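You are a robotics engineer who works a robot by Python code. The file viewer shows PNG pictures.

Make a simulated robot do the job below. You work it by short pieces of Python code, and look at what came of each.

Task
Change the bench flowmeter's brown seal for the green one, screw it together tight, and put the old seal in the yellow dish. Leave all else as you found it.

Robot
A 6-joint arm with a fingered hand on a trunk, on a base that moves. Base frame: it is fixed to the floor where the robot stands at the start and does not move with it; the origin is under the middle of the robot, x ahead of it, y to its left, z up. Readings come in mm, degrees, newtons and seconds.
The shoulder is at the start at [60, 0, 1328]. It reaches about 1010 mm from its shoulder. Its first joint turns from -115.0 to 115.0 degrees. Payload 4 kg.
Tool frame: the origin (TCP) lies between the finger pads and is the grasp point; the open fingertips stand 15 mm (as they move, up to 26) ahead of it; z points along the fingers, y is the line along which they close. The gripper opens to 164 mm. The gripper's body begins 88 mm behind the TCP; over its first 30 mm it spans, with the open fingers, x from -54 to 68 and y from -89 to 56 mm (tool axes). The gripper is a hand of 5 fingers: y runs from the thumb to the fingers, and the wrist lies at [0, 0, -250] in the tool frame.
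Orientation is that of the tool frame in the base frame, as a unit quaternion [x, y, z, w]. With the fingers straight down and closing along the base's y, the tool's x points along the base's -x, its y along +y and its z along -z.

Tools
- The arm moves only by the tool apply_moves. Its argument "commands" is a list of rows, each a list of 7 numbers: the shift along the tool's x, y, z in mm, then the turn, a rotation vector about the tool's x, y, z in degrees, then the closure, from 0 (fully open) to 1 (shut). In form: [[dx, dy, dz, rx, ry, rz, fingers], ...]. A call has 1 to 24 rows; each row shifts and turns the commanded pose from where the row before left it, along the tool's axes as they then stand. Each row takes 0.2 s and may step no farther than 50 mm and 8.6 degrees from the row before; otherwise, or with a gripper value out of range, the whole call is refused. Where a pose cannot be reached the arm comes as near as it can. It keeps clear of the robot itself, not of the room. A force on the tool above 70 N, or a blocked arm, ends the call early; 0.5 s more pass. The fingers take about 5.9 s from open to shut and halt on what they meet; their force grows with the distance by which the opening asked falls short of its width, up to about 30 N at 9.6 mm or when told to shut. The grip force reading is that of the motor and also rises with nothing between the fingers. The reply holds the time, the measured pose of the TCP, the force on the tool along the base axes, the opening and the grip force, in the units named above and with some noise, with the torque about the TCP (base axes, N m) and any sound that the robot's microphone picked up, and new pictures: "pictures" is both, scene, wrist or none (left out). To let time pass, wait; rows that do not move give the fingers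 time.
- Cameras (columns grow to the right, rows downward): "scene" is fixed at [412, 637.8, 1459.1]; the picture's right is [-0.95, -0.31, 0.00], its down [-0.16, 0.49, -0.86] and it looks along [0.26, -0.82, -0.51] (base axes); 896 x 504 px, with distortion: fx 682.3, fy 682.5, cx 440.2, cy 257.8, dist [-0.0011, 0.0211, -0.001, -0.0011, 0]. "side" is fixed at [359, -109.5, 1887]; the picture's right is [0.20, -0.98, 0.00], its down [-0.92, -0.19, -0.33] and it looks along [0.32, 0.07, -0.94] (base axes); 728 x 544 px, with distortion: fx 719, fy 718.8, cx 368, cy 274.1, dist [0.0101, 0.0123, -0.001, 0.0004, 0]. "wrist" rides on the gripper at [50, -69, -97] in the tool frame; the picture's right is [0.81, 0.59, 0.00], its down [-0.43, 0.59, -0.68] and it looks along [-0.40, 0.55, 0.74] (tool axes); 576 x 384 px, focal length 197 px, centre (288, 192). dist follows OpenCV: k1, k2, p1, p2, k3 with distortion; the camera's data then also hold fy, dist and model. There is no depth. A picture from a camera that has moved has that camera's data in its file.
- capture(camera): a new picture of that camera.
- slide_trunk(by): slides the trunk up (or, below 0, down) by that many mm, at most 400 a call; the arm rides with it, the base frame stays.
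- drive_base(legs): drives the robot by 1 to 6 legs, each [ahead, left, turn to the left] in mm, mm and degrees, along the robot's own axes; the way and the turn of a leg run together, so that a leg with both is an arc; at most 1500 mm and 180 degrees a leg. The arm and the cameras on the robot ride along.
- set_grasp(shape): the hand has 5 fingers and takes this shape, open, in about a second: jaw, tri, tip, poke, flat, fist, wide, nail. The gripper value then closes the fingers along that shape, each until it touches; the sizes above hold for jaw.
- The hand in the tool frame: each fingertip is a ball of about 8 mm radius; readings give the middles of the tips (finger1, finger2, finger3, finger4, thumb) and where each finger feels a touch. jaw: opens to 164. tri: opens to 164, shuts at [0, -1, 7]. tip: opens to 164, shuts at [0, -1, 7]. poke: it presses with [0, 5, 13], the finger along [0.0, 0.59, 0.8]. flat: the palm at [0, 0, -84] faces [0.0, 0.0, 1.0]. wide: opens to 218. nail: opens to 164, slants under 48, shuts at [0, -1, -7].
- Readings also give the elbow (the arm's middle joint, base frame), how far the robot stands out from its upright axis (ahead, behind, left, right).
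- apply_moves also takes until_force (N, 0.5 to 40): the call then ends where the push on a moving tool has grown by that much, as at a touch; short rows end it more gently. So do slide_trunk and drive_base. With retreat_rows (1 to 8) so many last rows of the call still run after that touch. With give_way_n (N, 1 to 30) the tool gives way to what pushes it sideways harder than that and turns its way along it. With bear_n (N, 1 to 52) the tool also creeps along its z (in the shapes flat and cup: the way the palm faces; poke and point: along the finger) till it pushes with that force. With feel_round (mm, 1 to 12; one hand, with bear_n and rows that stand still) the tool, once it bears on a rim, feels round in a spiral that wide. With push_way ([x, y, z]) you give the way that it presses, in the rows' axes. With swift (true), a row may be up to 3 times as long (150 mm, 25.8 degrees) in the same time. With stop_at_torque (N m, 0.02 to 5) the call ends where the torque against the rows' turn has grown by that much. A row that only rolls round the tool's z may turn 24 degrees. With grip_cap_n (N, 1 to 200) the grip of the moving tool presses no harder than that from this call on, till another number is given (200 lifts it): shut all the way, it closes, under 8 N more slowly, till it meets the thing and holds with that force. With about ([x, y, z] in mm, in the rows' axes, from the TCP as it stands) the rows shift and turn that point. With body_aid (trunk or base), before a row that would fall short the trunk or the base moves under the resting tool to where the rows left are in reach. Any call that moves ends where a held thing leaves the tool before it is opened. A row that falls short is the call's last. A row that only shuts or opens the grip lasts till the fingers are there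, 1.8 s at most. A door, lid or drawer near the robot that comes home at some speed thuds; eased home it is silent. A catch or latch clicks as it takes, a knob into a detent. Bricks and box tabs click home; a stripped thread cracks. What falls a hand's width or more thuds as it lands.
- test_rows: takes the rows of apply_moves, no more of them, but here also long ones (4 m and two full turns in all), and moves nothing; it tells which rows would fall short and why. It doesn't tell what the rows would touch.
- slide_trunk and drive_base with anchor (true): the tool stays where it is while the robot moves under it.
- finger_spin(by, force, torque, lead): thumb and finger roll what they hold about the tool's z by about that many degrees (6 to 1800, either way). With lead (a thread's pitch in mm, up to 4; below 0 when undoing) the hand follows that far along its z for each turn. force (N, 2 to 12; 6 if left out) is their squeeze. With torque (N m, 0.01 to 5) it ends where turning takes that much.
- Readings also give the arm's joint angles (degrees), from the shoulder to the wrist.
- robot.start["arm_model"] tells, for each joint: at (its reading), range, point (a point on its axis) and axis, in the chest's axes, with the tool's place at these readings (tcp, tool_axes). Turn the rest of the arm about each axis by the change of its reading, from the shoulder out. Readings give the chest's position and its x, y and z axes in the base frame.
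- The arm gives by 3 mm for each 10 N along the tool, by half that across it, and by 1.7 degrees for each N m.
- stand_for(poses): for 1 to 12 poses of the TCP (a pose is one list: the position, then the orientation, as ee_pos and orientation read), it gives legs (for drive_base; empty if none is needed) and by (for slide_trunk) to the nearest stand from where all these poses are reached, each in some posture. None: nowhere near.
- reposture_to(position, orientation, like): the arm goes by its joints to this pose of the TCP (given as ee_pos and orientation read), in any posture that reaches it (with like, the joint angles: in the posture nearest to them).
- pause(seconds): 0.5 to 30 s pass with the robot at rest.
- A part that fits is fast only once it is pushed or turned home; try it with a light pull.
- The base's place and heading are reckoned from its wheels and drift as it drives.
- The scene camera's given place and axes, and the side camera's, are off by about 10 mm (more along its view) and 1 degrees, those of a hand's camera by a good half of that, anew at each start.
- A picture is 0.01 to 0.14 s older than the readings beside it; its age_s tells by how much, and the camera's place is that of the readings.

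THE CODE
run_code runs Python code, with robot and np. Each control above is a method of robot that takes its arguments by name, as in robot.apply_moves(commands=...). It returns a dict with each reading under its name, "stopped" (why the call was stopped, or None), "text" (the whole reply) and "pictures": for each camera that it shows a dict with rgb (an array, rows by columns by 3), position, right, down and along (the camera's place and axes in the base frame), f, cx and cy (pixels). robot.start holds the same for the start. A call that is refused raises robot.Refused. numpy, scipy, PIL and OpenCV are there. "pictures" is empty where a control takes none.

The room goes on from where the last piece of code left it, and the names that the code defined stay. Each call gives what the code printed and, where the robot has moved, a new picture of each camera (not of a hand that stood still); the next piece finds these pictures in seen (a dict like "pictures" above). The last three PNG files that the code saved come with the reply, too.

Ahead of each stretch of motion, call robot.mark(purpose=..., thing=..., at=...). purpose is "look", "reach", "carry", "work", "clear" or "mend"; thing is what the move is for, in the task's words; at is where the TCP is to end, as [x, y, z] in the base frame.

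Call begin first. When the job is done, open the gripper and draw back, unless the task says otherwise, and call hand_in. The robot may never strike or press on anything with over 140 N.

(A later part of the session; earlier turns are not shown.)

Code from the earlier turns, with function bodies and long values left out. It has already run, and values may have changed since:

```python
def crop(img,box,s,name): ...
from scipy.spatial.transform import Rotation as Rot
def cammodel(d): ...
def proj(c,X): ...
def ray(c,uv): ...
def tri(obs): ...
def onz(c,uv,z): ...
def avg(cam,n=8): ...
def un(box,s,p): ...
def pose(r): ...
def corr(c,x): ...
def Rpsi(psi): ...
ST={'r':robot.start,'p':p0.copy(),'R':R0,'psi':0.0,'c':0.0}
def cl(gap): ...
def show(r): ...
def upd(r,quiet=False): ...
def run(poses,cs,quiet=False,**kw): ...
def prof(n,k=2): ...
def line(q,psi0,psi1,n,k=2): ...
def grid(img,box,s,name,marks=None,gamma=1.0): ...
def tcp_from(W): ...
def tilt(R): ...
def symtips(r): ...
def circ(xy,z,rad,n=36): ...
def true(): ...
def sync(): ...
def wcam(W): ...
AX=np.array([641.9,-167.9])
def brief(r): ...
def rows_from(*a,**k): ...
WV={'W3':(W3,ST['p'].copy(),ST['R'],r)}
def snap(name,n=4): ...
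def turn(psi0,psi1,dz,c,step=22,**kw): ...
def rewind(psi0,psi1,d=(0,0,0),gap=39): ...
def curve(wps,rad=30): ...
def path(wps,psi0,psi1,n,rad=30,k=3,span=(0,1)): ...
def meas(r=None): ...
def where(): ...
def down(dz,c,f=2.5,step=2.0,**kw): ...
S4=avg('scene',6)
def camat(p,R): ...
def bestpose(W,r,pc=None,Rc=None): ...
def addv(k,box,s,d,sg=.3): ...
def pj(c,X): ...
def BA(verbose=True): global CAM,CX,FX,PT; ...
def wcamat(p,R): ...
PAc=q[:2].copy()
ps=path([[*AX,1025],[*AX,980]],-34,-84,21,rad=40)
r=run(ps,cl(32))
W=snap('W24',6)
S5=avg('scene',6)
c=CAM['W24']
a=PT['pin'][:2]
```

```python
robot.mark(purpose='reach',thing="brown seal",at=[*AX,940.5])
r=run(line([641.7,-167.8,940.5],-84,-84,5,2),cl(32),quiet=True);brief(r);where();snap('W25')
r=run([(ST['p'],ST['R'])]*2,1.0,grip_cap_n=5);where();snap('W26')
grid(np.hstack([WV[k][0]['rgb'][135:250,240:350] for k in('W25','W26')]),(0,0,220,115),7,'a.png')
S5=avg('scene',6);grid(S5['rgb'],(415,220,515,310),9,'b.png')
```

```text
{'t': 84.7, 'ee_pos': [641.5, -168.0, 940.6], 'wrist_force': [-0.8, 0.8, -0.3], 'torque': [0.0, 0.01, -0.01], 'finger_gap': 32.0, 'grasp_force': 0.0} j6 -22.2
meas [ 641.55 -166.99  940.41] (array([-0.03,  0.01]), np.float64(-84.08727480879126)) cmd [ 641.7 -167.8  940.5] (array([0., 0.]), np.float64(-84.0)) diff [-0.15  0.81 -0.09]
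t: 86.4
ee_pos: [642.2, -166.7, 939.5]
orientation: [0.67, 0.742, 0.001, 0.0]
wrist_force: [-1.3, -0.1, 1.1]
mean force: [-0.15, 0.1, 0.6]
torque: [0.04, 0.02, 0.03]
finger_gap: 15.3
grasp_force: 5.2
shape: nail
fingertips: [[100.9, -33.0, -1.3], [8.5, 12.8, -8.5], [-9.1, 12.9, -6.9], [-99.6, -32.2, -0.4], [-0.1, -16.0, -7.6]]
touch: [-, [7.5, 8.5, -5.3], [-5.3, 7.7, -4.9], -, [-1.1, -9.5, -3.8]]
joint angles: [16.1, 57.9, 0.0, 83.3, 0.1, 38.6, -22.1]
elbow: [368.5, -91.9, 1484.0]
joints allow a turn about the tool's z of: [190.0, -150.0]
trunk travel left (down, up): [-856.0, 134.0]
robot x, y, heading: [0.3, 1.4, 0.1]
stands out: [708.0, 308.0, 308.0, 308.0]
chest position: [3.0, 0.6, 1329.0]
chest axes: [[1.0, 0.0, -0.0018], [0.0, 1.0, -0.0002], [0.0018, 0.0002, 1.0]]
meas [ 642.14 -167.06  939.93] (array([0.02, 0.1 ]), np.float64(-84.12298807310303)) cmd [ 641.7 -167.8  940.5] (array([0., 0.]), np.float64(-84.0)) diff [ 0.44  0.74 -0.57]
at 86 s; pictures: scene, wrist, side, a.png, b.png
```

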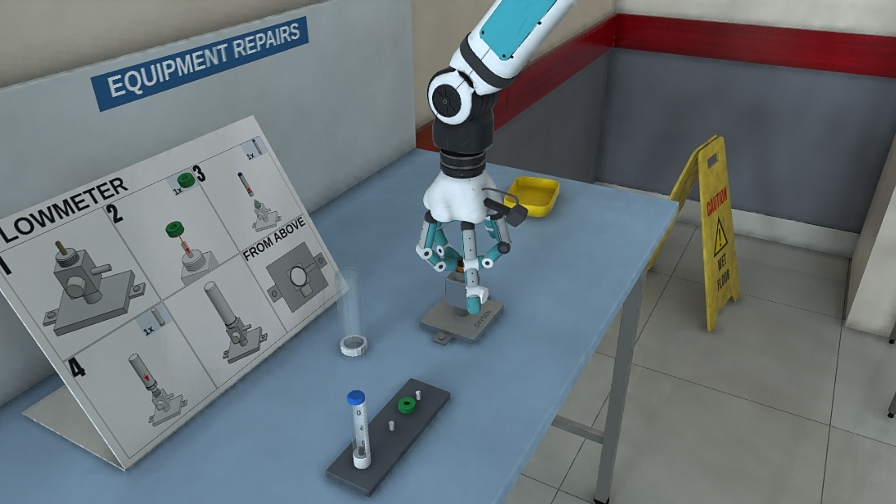

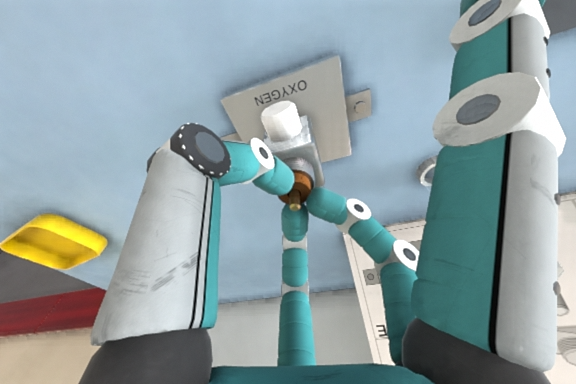

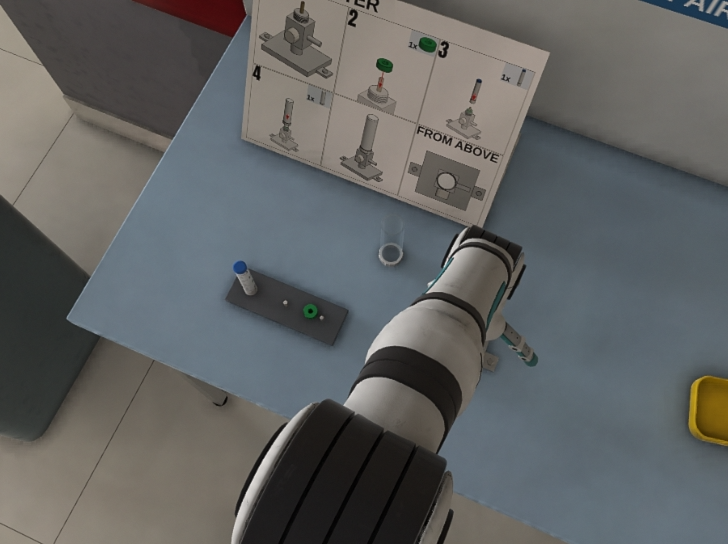

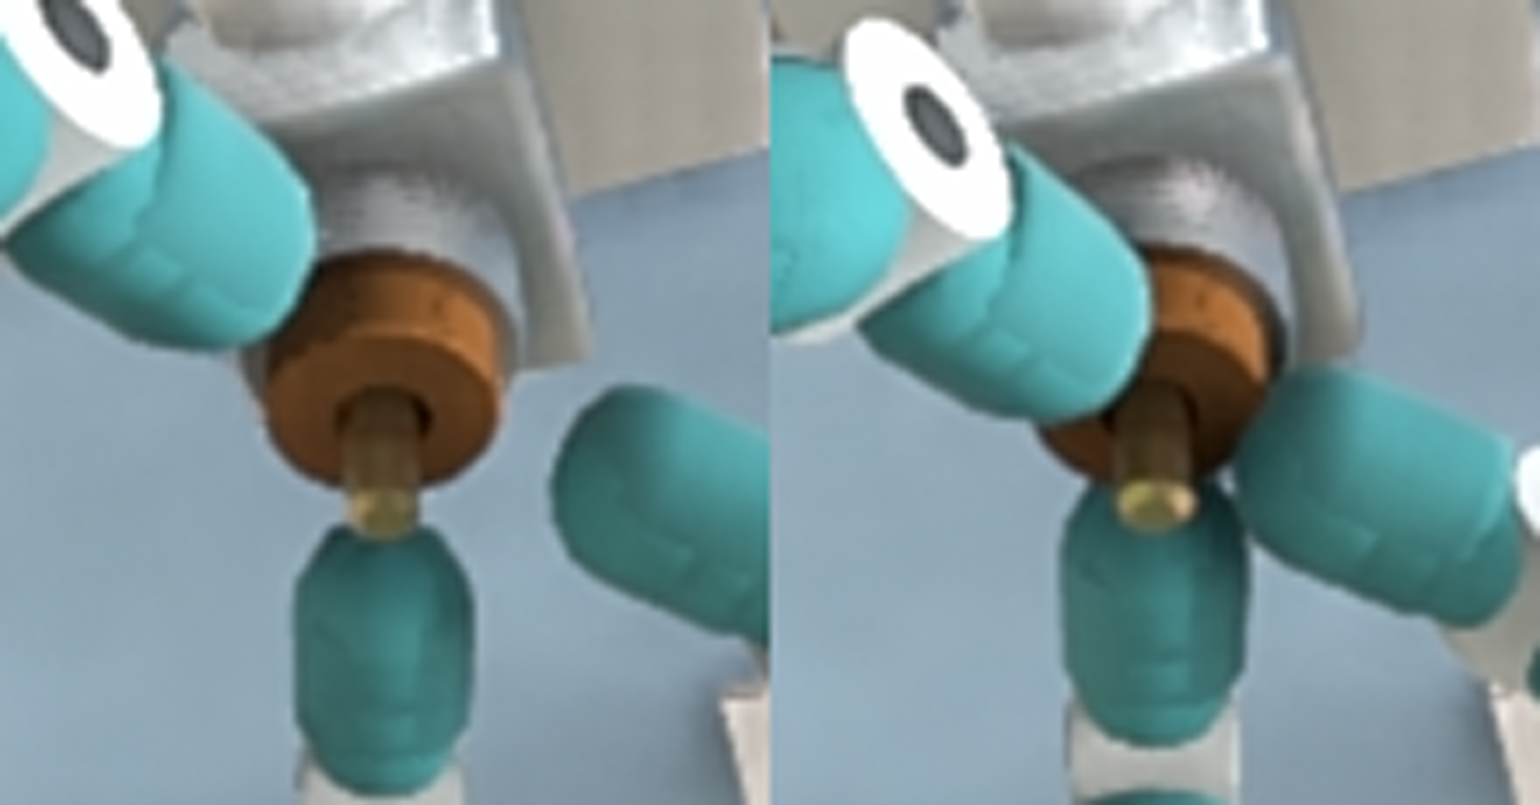

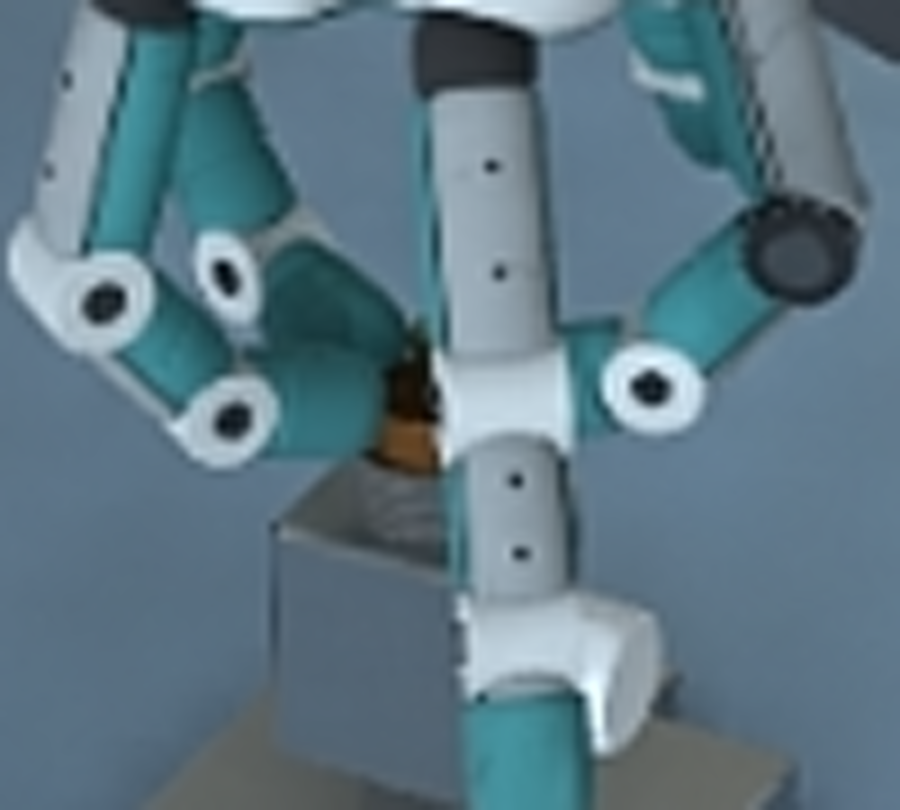

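```python
SEAL_GRIP=ST['p'].copy()
robot.mark(purpose='carry',thing="brown seal",at=[*AX,972])
r=run(line(ST['p']+[0,0,32],-84,-84,5,2),1.0);where();snap('W27')
grid(np.hstack([WV[k][0]['rgb'][135:250,240:350] for k in('W26','W27')]),(0,0,220,115),7,'a.png')
for uv in[(150,355),(570,412),(695,170),(290,118)]: print(onz(CAM['S'],un((490,165),10,uv),877))
for uv in[(285,215),(260,610),(430,140)]: print(onz(CAM['D'],un((660,360),9,uv),877),onz(CAM['D'],un((660,360),9,uv),853))
print(onz(CAM['S'],un((490,165),10,(330,500)),853),[onz(CAM['S'],un((490,165),10,(330,390)),z) for z in(873,877,881)])
```

```text
t: 87.8
ee_pos: [641.9, -167.9, 971.9]
orientation: [0.67, 0.742, 0.001, 0.0]
wrist_force: [0.1, 0.3, -0.7]
torque: [0.0, 0.01, -0.01]
finger_gap: 14.9
grasp_force: 4.8
shape: nail
fingertips: [[93.0, -29.9, 2.9], [9.1, 12.1, -8.2], [-8.4, 13.0, -8.5], [-92.6, -30.4, 2.8], [-0.1, -16.1, -7.0]]
touch: [-, [5.2, 7.1, -1.6], [-7.3, 6.8, -1.8], -, [-0.7, -11.7, 0.4]]
joint angles: [16.1, 54.2, 0.0, 84.9, 0.1, 40.7, -22.2]
elbow: [355.6, -83.0, 1500.3]
joints allow a turn about the tool's z of: [190.0, -150.0]
trunk travel left (down, up): [-856.0, 134.0]
robot x, y, heading: [0.3, 1.4, 0.1]
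stands out: [708.0, 308.0, 308.0, 308.0]
chest position: [3.2, 0.5, 1329.0]
chest axes: [[1.0, 0.0, -0.002], [0.0, 1.0, -0.0001], [0.002, 0.0001, 1.0]]
meas [ 642.46 -167.65  971.75] (array([0.07, 0.03]), np.float64(-84.13965233923606)) cmd [ 641.7 -167.8  972.5] (array([0., 0.]), np.float64(-84.0)) diff [ 0.76  0.15 -0.75]
[ 660.29 -521.81  877.  ]
[ 579.66 -519.3   877.  ]
[ 574.86 -633.68  877.  ]
[ 657.89 -637.04  877.  ]
[ 647.55 -507.37  877.  ] [ 654.28 -516.78  853.  ]
[ 585.11 -506.46  877.  ] [ 590.36 -515.85  853.  ]
[ 663.97 -528.9   877.  ] [ 671.08 -538.82  853.  ]
[ 623.77 -518.29  853.  ] [array([ 625.95, -524.36,  873.  ]), array([ 624.45, -516.3 ,  877.  ]), array([ 622.95, -508.25,  881.  ])]
at 88 s; pictures: scene, wrist, side, a.png
```

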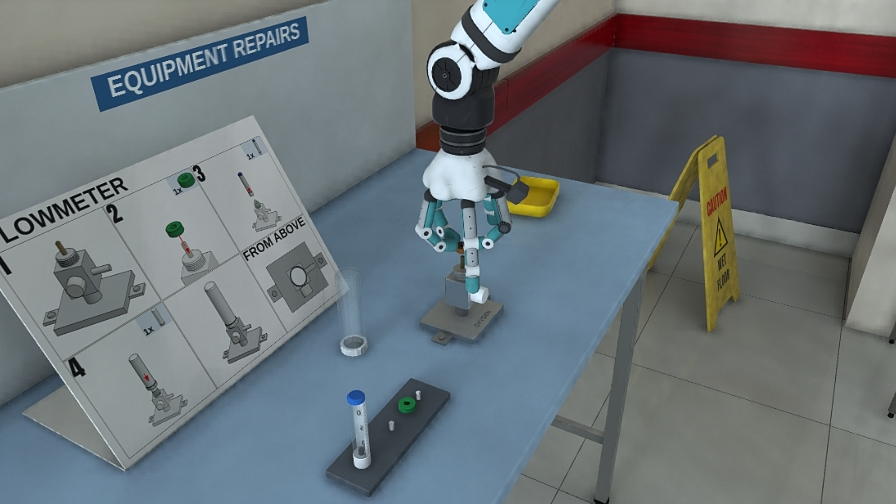

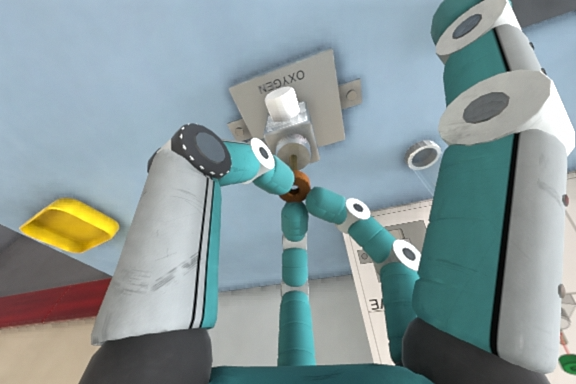

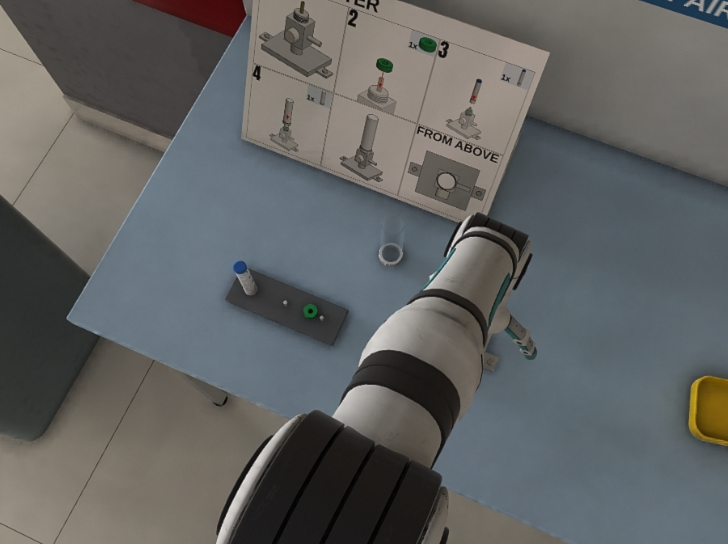

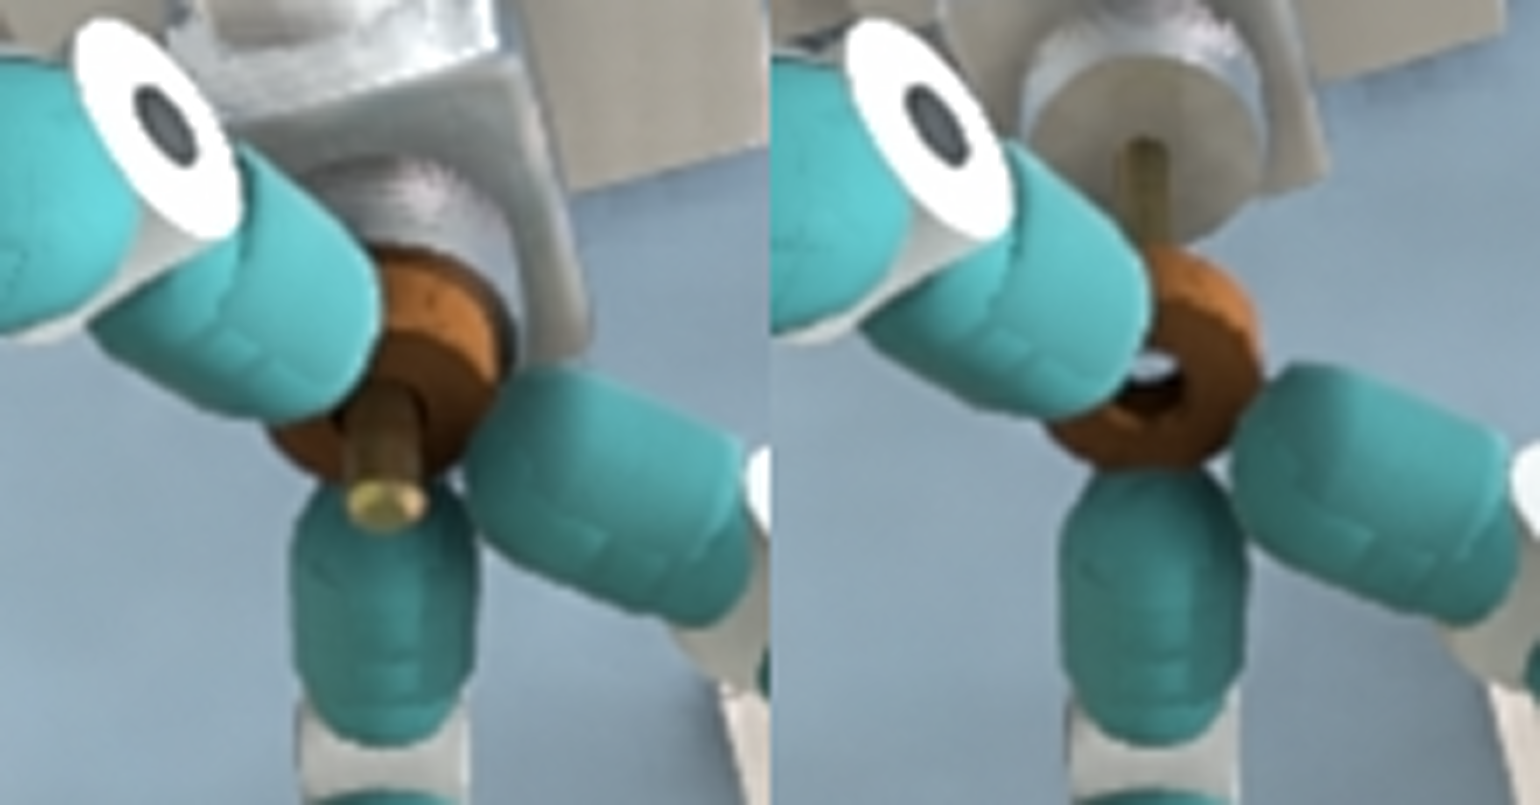

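```python
DP=np.array([604.,-549,898])
rad_=np.array([544,-549,0.]);rad_/=np.linalg.norm(rad_);axis_=np.cross([0,0,-1],rad_)
def lean(ps,a0,a1,span=(0,1)):
    n=len(ps);return [(p,Rot.from_rotvec(axis_*np.radians(a0+(a1-a0)*np.clip(((i+1)/n-span[0])/(span[1]-span[0]),0,1)))*R) for i,(p,R) in enumerate(ps)]
ps=lean(path([[638,-200,990],[610,-490,975],DP],-84,-84,15,rad=[30,70]),0,13,(0.3,0.9))
print(np.array([p for p,_ in ps]),ps[-1][1].apply([0,0,1]))
t=robot.test_rows(commands=rows_from(ps,1.0))['text'];print(t)
if t.startswith('every'):
    robot.mark(purpose='carry',thing="brown seal",at=list(DP))
    r=run(ps,1.0);where();snap('W28')
    S5=avg('scene',6);grid(S5['rgb'],(470,120,610,240),7,'b.png')
```

```text
[[ 640.63 -177.15  977.5 ]
 [ 638.45 -196.93  985.07]
 [ 635.25 -228.44  988.5 ]
 [ 632.18 -260.24  986.88]
 [ 629.11 -292.03  985.24]
 [ 626.04 -323.82  983.6 ]
 [ 622.97 -355.62  981.95]
 [ 619.91 -387.41  980.31]
 [ 616.84 -419.2   978.66]
 [ 613.78 -450.68  974.23]
 [ 610.86 -480.53  963.34]
 [ 608.23 -507.18  945.99]
 [ 605.98 -529.48  923.26]
 [ 604.66 -542.53  906.45]
 [ 604.   -549.    898.  ]] [ 0.16 -0.16 -0.97]
every row is in reach
fingertips at the last pose, as now bent (base frame): [[566.0, -461.0, 873.0], [613.0, -537.0, 905.0], [615.0, -555.0, 908.0], [582.0, -644.0, 906.0], [586.0, -549.0, 901.0]]
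t: 92.1
ee_pos: [602.2, -549.2, 897.7]
orientation: [0.666, 0.737, -0.007, 0.111]
wrist_force: [0.2, -0.1, 0.6]
torque: [-0.02, 0.03, 0.0]
finger_gap: 14.4
grasp_force: 4.5
shape: nail
fingertips: [[93.0, -29.9, 2.9], [9.1, 12.4, -6.8], [-8.8, 13.4, -6.9], [-92.6, -30.4, 2.8], [0.2, -14.8, -8.0]]
touch: [-, [7.5, 8.0, 0.3], [-7.1, 8.9, -1.0], -, [-0.9, -10.4, -1.1]]
joint angles: [45.3, 83.2, 0.0, 39.9, -0.1, 44.0, -51.1]
elbow: [307.5, -252.3, 1330.3]
joints allow a turn about the tool's z of: [220.0, -120.0]
trunk travel left (down, up): [-856.0, 134.0]
robot x, y, heading: [0.3, 1.4, 0.1]
stands out: [662.0, 308.0, 308.0, 656.0]
chest position: [2.3, -1.3, 1327.5]
chest axes: [[1.0, 0.0, -0.0017], [0.0, 1.0, 0.0013], [0.0017, -0.0013, 1.0]]
meas [ 602.92 -549.47  897.37] (array([ 8.84, -9.04]), np.float64(-84.89867548168725)) cmd [ 604. -549.  898.] (array([ 9.07, -9.16]), np.float64(-84.7436138072153)) diff [-1.08 -0.47 -0.63]
at 92 s; pictures: scene, wrist, side, b.png
```

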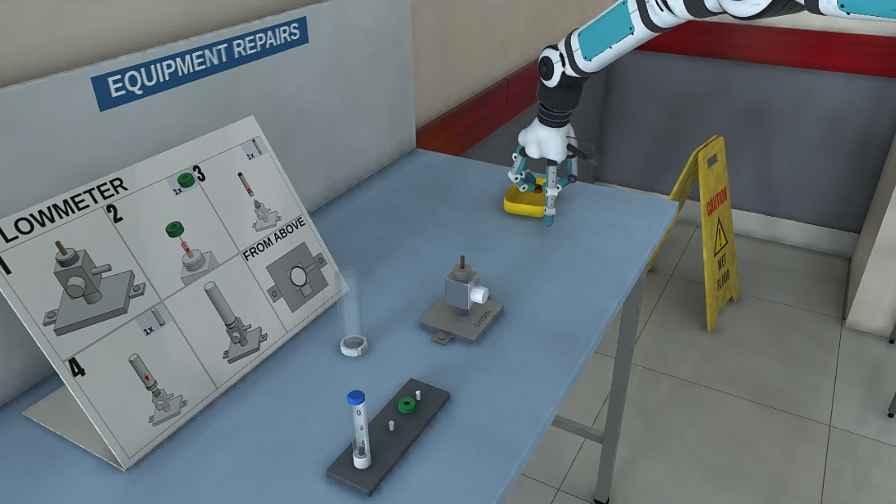

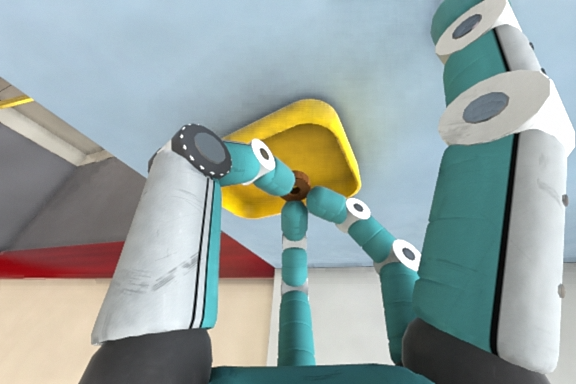

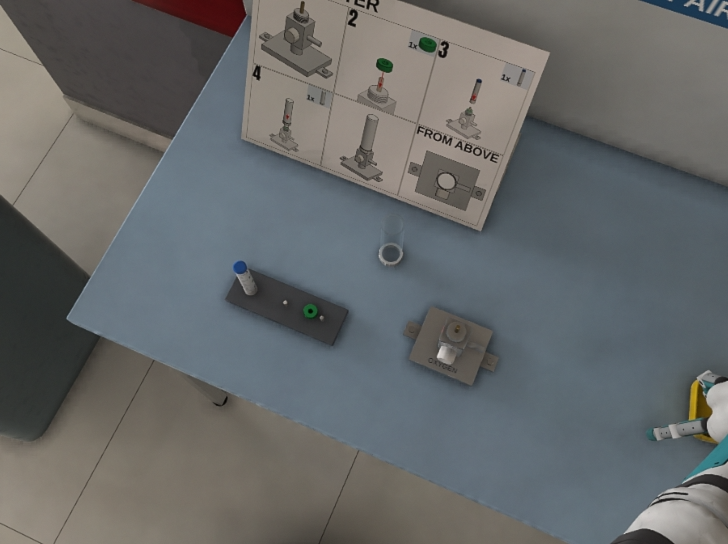

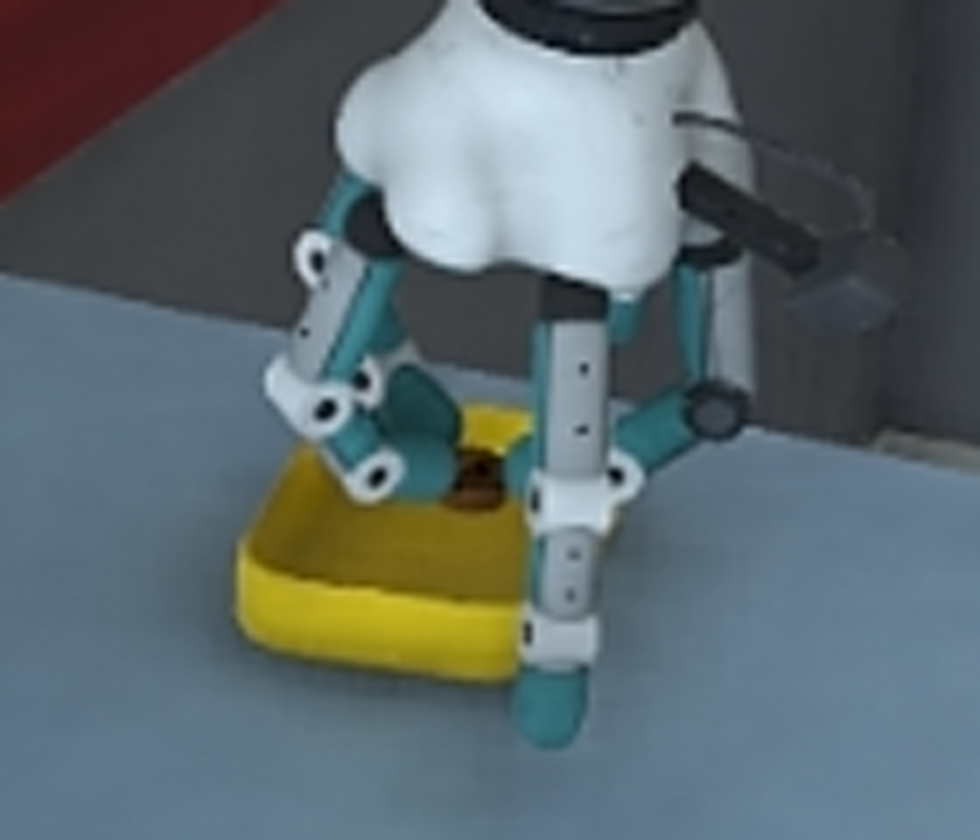

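```python
q=ST['p']+[2,-2,-6]
robot.mark(purpose='carry',thing="brown seal",at=list(q))
r=run([(q,ST['R'])]*3,[1.0,cl(32),cl(32)]);where();W=snap('W29')
grid(W['rgb'],(200,80,380,240),6,'a.png')
```

```text
t: 94.0
ee_pos: [604.1, -550.9, 891.3]
orientation: [0.666, 0.737, -0.007, 0.111]
wrist_force: [-0.4, -0.1, 1.1]
mean force: [0.14, 0.25, 0.16]
torque: [0.0, 0.02, -0.03]
finger_gap: 31.0
grasp_force: 0.1
shape: nail
fingertips: [[111.6, -36.3, -9.1], [14.2, 19.5, -7.2], [-14.0, 18.9, -7.2], [-112.7, -36.3, -10.3], [0.6, -24.4, -8.2]]
joint angles: [45.3, 85.0, 0.0, 37.2, -0.1, 44.8, -51.1]
elbow: [310.6, -252.1, 1322.0]
joints allow a turn about the tool's z of: [220.0, -120.0]
trunk travel left (down, up): [-856.0, 134.0]
robot x, y, heading: [0.3, 1.4, 0.1]
stands out: [669.0, 308.0, 308.0, 677.0]
chest position: [2.3, -1.3, 1327.5]
chest axes: [[1.0, 0.0, -0.0017], [0.0, 1.0, 0.0013], [0.0017, -0.0013, 1.0]]
meas [ 604.62 -551.32  890.99] (array([ 8.86, -9.05]), np.float64(-84.86508800506616)) cmd [ 606. -551.  892.] (array([ 9.07, -9.16]), np.float64(-84.7436138072153)) diff [-1.38 -0.32 -1.01]
at 94 s; pictures: scene, wrist, side, a.png
```

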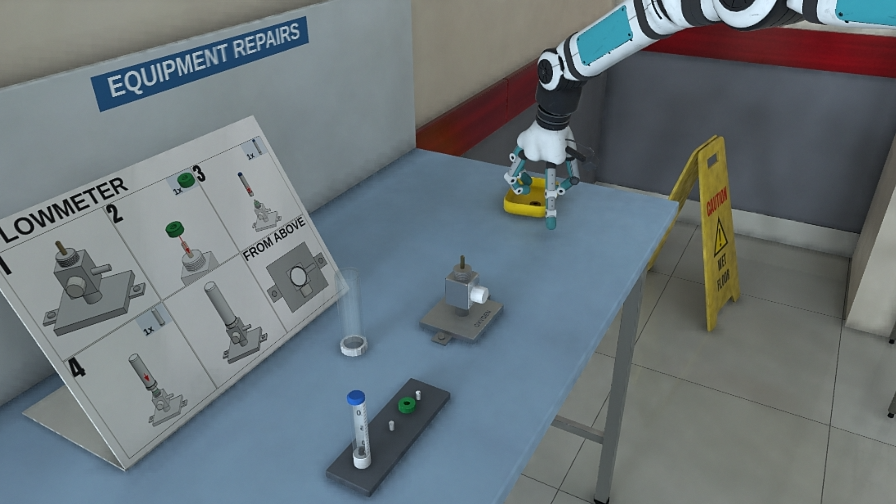

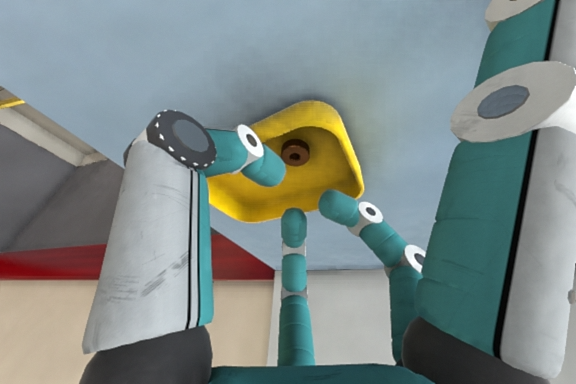

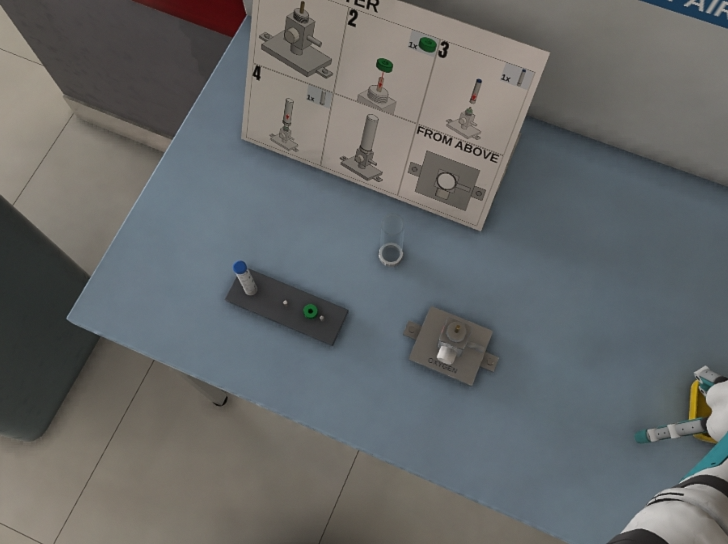

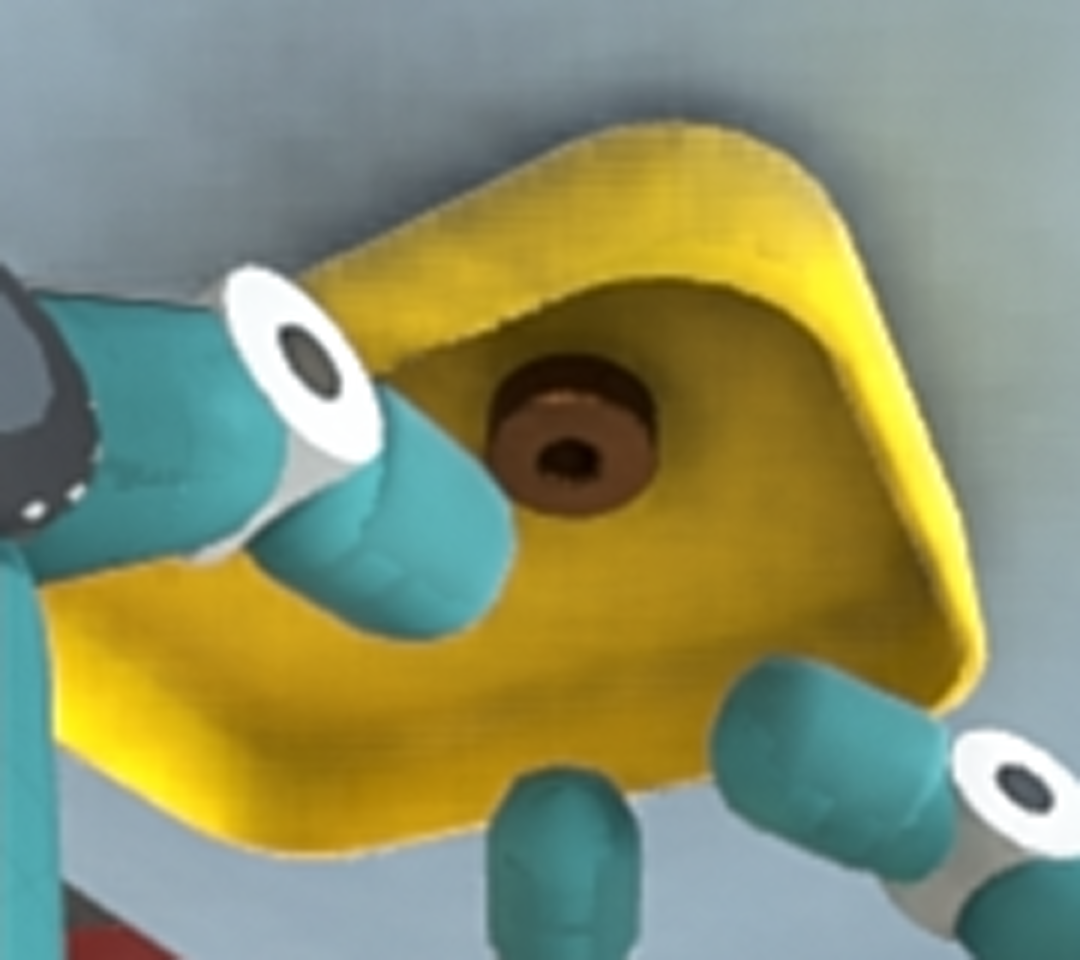

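```python
G=PT['green'][:2]+[-0.5,-0.2]
ps=lean(path([[606,-535,975],[640,-150,1000],[*G,1000],[*G,884]],-84,-84,21,rad=[50,60,45]),13,0,(0.1,0.5))
print(np.array([p for p,_ in ps]))
t=robot.test_rows(commands=rows_from(ps,cl(32)))['text'];print(t)
if t.startswith('every'):
    robot.mark(purpose='reach',thing="green seal",at=[*G,862])
    r=run(ps,cl(32),quiet=True);brief(r);where();W=snap('W30',6)
    c=wcamat(*bestpose(W,r,ST['p'],ST['R']))
    grid(W['rgb'],(240,110,380,240),8,'a.png',proj(c,np.vstack([circ(G,869,10.5),[*G,869]])))
```

```text
[[ 606.   -548.5   904.97]
 [ 606.02 -543.32  930.89]
 [ 607.19 -523.71  964.5 ]
 [ 610.22 -487.25  978.03]
 [ 613.7  -447.86  980.66]
 [ 617.18 -408.45  983.22]
 [ 620.66 -369.05  985.78]
 [ 624.14 -329.64  988.34]
 [ 627.62 -290.24  990.89]
 [ 631.1  -250.83  993.45]
 [ 634.58 -211.43  996.01]
 [ 637.83 -171.98  998.18]
 [ 640.61 -132.46  999.51]
 [ 642.91  -92.89  999.99]
 [ 644.93  -53.3  1000.  ]
 [ 646.94  -13.71 1000.  ]
 [ 648.93   25.2   995.21]
 [ 649.95   45.29  963.26]
 [ 649.97   45.77  923.64]
 [ 649.97   45.77  897.21]
 [ 649.97   45.77  884.  ]]
every row is in reach
fingertips at the last pose, as now bent (base frame): [[603.0, 153.0, 892.0], [668.0, 62.0, 890.0], [671.0, 34.0, 890.0], [626.0, -70.0, 894.0], [627.0, 44.0, 891.0]]
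{'t': 99.2, 'ee_pos': [649.5, 46.7, 883.3], 'wrist_force': [-0.3, 0.0, 1.2], 'torque': [0.0, 0.0, 0.04], 'finger_gap': 31.0, 'grasp_force': 0.0} j6 -1.7
meas [648.9   47.18 884.14] (array([0.02, 0.19]), np.float64(-83.9828920155199)) cmd [649.97  45.77 884.  ] (array([0., 0.]), np.float64(-84.0)) diff [-1.07  1.41  0.14]
at 99 s; pictures: scene, wrist, side, a.png
```

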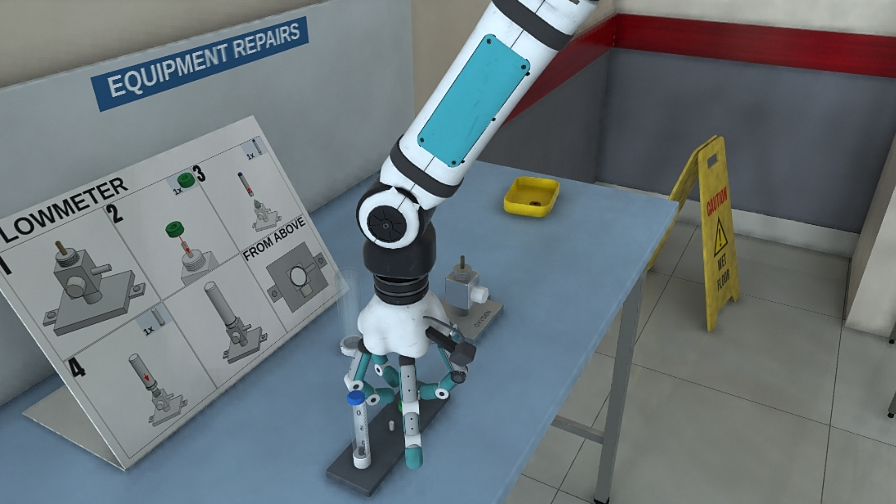

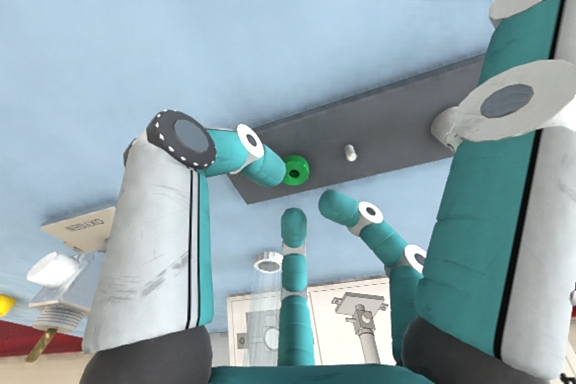

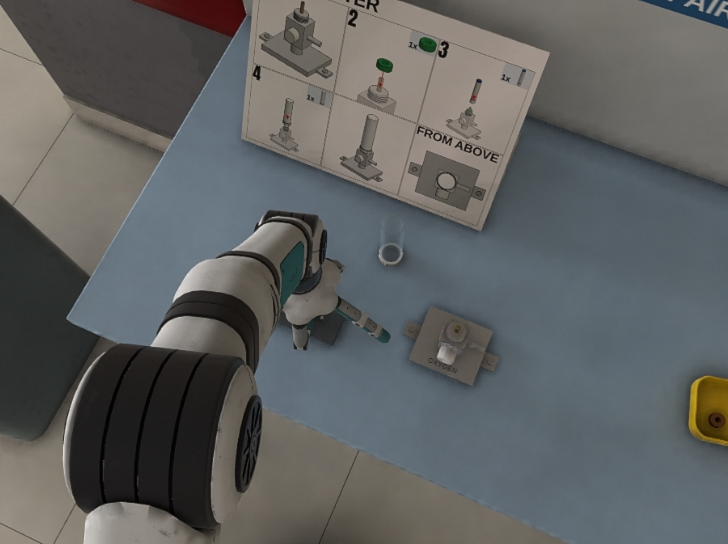

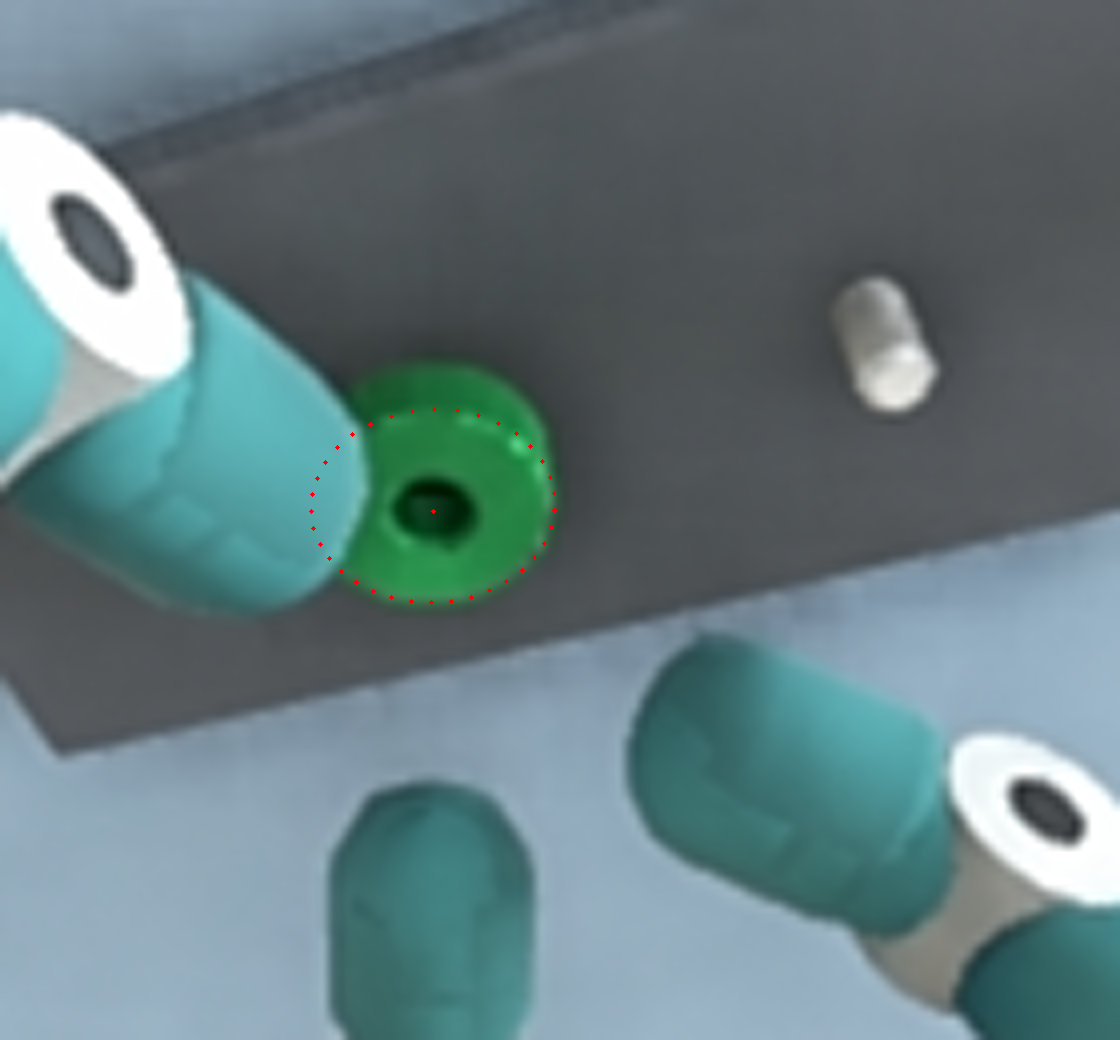

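```python
q=ST['p']+[0.5,-0.6,-14]
r=run(line(q,-84,-84,2,1),cl(32),quiet=True)
r=down(12,cl(32),3,2.0);snap('W31')
if ST['p'][2]<865:
    r=run([(ST['p'],ST['R'])]*2,1.0,grip_cap_n=5);where()
snap('W32')
grid(np.hstack([WV[k][0]['rgb'][135:250,240:350] for k in('W31','W32')]),(0,0,220,115),7,'a.png')
```

```text
{'t': 101.9, 'stopped': "stopped in row 6: the force on the tool changed by as much as was asked; the commanded pose now lies on the row's line, as far along as the tool got", 'ee_pos': [651.1, 45.3, 860.4], 'wrist_force': [-0.3, 0.8, 1.1], 'torque': [-0.03, 0.0, 0.03], 'finger_gap': 31.6, 'grasp_force': 0.0} j6 -1.9
  >> stopped in row 6: the force on the tool changed by as much as was asked; the commanded pose now lies on the row's line, as far along as the tool got
meas [651.05  45.39 860.79] (array([0.  , 0.14]), np.float64(-83.9938425484387)) cmd [650.47  45.17 860.79] (array([0., 0.]), np.float64(-84.0)) diff [0.58 0.22 0.  ]
t: 103.6
ee_pos: [651.1, 45.3, 860.4]
orientation: [0.669, 0.743, 0.002, -0.001]
wrist_force: [1.2, 0.2, 0.5]
mean force: [0.29, 0.23, 1.11]
torque: [0.0, -0.03, 0.0]
finger_gap: 17.3
grasp_force: 4.8
shape: nail
fingertips: [[101.6, -33.6, -0.7], [10.1, 13.4, -7.1], [-8.2, 12.4, -8.5], [-100.6, -32.5, -2.4], [-0.1, -16.1, -8.2]]
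touch: [-, [8.1, 9.0, -5.2], [-6.0, 7.5, -7.7], -, [0.2, -11.1, -8.3]]
joint angles: [-4.2, 66.8, 0.0, 80.4, 0.2, 32.7, -1.9]
elbow: [399.4, 25.0, 1432.8]
joints allow a turn about the tool's z of: [170.0, -170.0]
trunk travel left (down, up): [-856.0, 134.0]
robot x, y, heading: [0.3, 1.4, 0.1]
stands out: [718.0, 308.0, 308.0, 308.0]
chest position: [2.6, 0.8, 1327.3]
chest axes: [[1.0, 0.0, -0.0021], [0.0, 1.0, -0.001], [0.0021, 0.001, 1.0]]
meas [651.05  45.4  860.83] (array([-0.  ,  0.15]), np.float64(-83.9943635530969)) cmd [650.47  45.17 860.79] (array([0., 0.]), np.float64(-84.0)) diff [0.57 0.23 0.04]
at 104 s; pictures: scene, wrist, side, a.png
```

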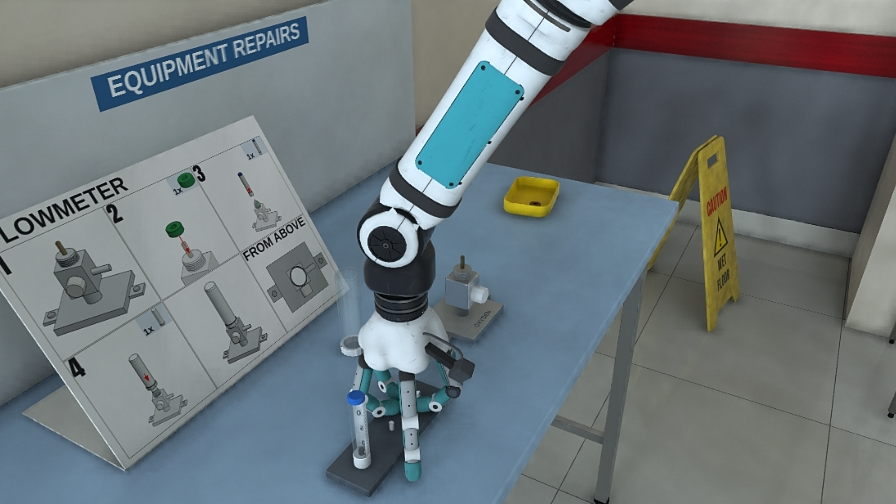

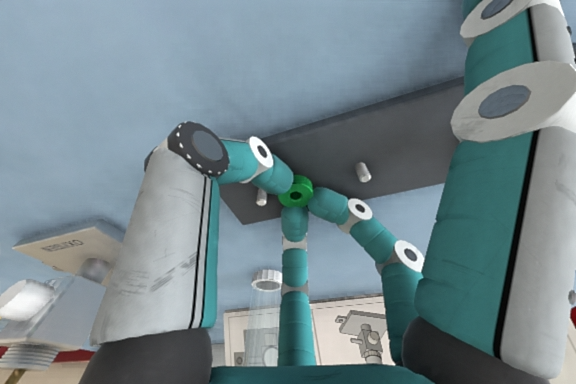

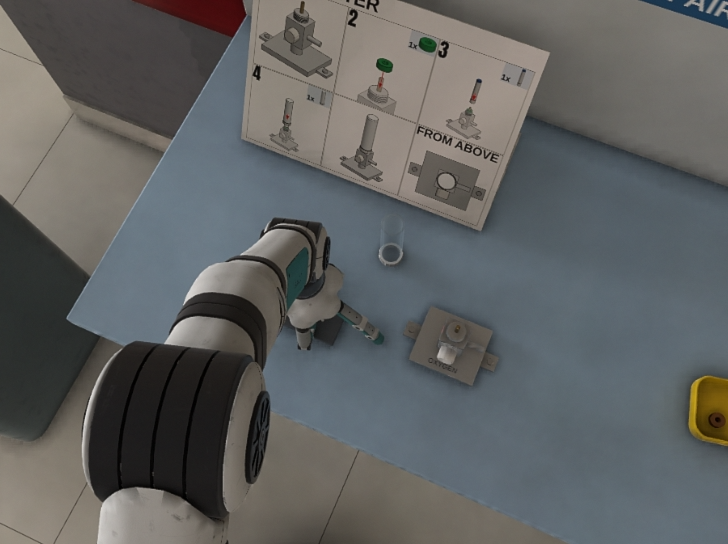

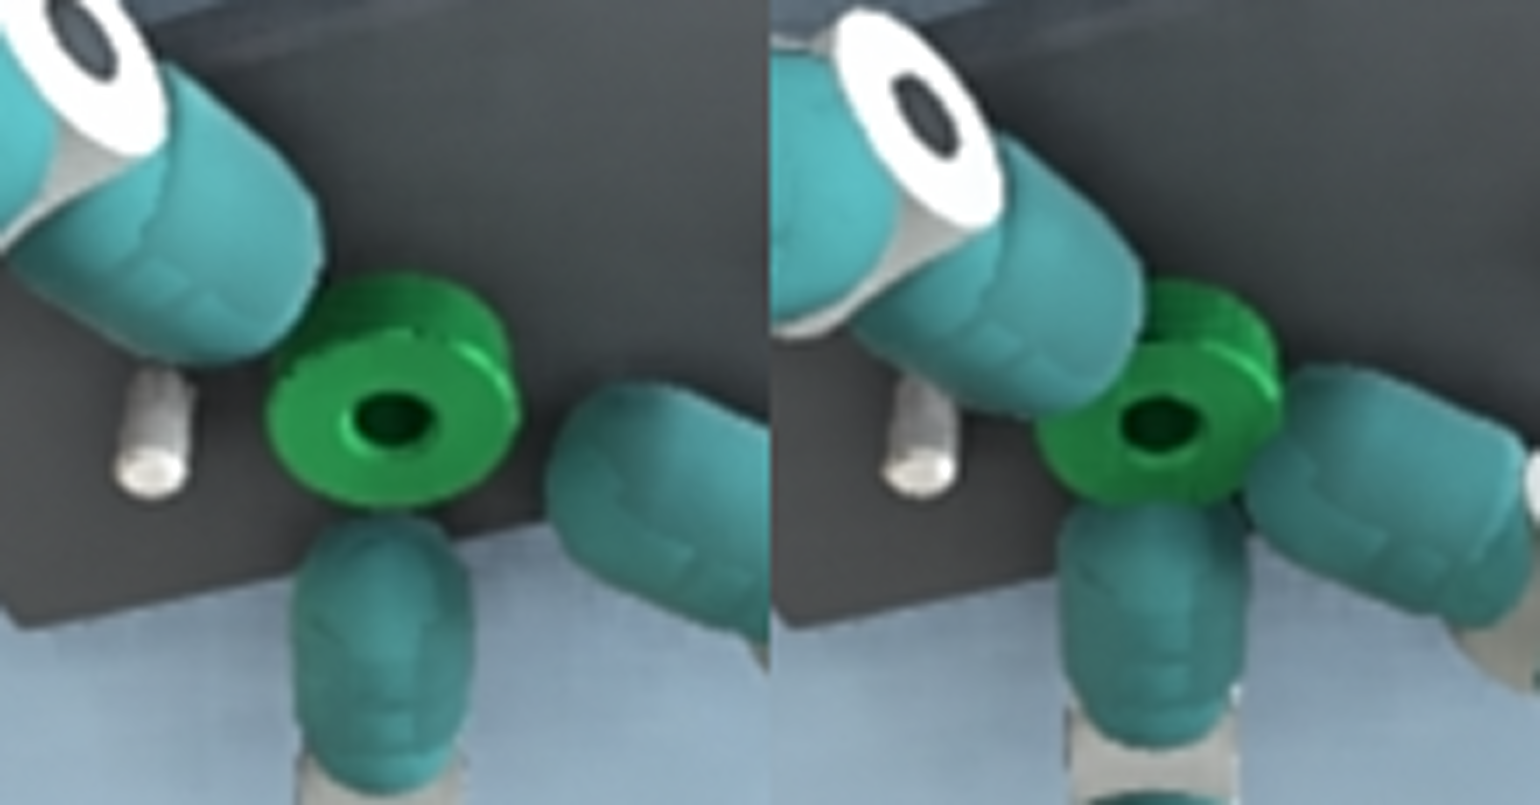

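```python
p=ST['p'].copy();R=ST['R']
ps=[(p+[0,0,8],R),(p+[0,0,16],R)];ST['p']=p+[0,0,16]
ps+=path([[*p[:2],992],[641.7,-167.8,995],[641.7,-167.8,970]],-84,-84,14,rad=[50,22],k=2);ST['p']=p
robot.mark(purpose='carry',thing="green seal",at=[*AX,938])
r=run(ps,1.0);where();W=snap('W33',8)
grid(np.hstack([WV[k][0]['rgb'][135:220,260:330] for k in('W27','W33')]),(0,0,140,85),11,'a.png')
S5=avg('scene',8);grid(S5['rgb'],(435,225,495,290),14,'b.png')
```

```text
t: 107.9
ee_pos: [641.5, -168.1, 969.6]
orientation: [0.669, 0.743, 0.001, -0.001]
wrist_force: [-0.2, 0.5, 0.5]
torque: [0.0, 0.01, 0.0]
finger_gap: 17.0
grasp_force: 5.0
shape: nail
fingertips: [[93.6, -30.1, 3.6], [10.1, 13.4, -7.1], [-8.2, 12.4, -8.5], [-92.7, -30.3, 3.2], [-0.1, -16.1, -8.2]]
touch: [-, [5.8, 8.3, -6.8], [-6.2, 7.3, -7.9], -, [-0.2, -11.5, -8.8]]
joint angles: [16.2, 54.3, 0.0, 84.8, 0.2, 40.8, -22.3]
elbow: [354.7, -86.6, 1499.2]
joints allow a turn about the tool's z of: [190.0, -150.0]
trunk travel left (down, up): [-856.0, 134.0]
robot x, y, heading: [0.3, 1.4, 0.1]
stands out: [708.0, 308.0, 308.0, 308.0]
chest position: [3.4, 1.5, 1328.3]
chest axes: [[1.0, 0.0, -0.002], [0.0, 1.0, -0.0001], [0.002, 0.0001, 1.0]]
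meas [ 641.31 -167.8   970.04] (array([-0.03,  0.12]), np.float64(-84.00815202406294)) cmd [ 641.7 -167.8  970. ] (array([0., 0.]), np.float64(-84.0)) diff [-0.39 -0.    0.04]
at 108 s; pictures: scene, wrist, side, a.png, b.png
```

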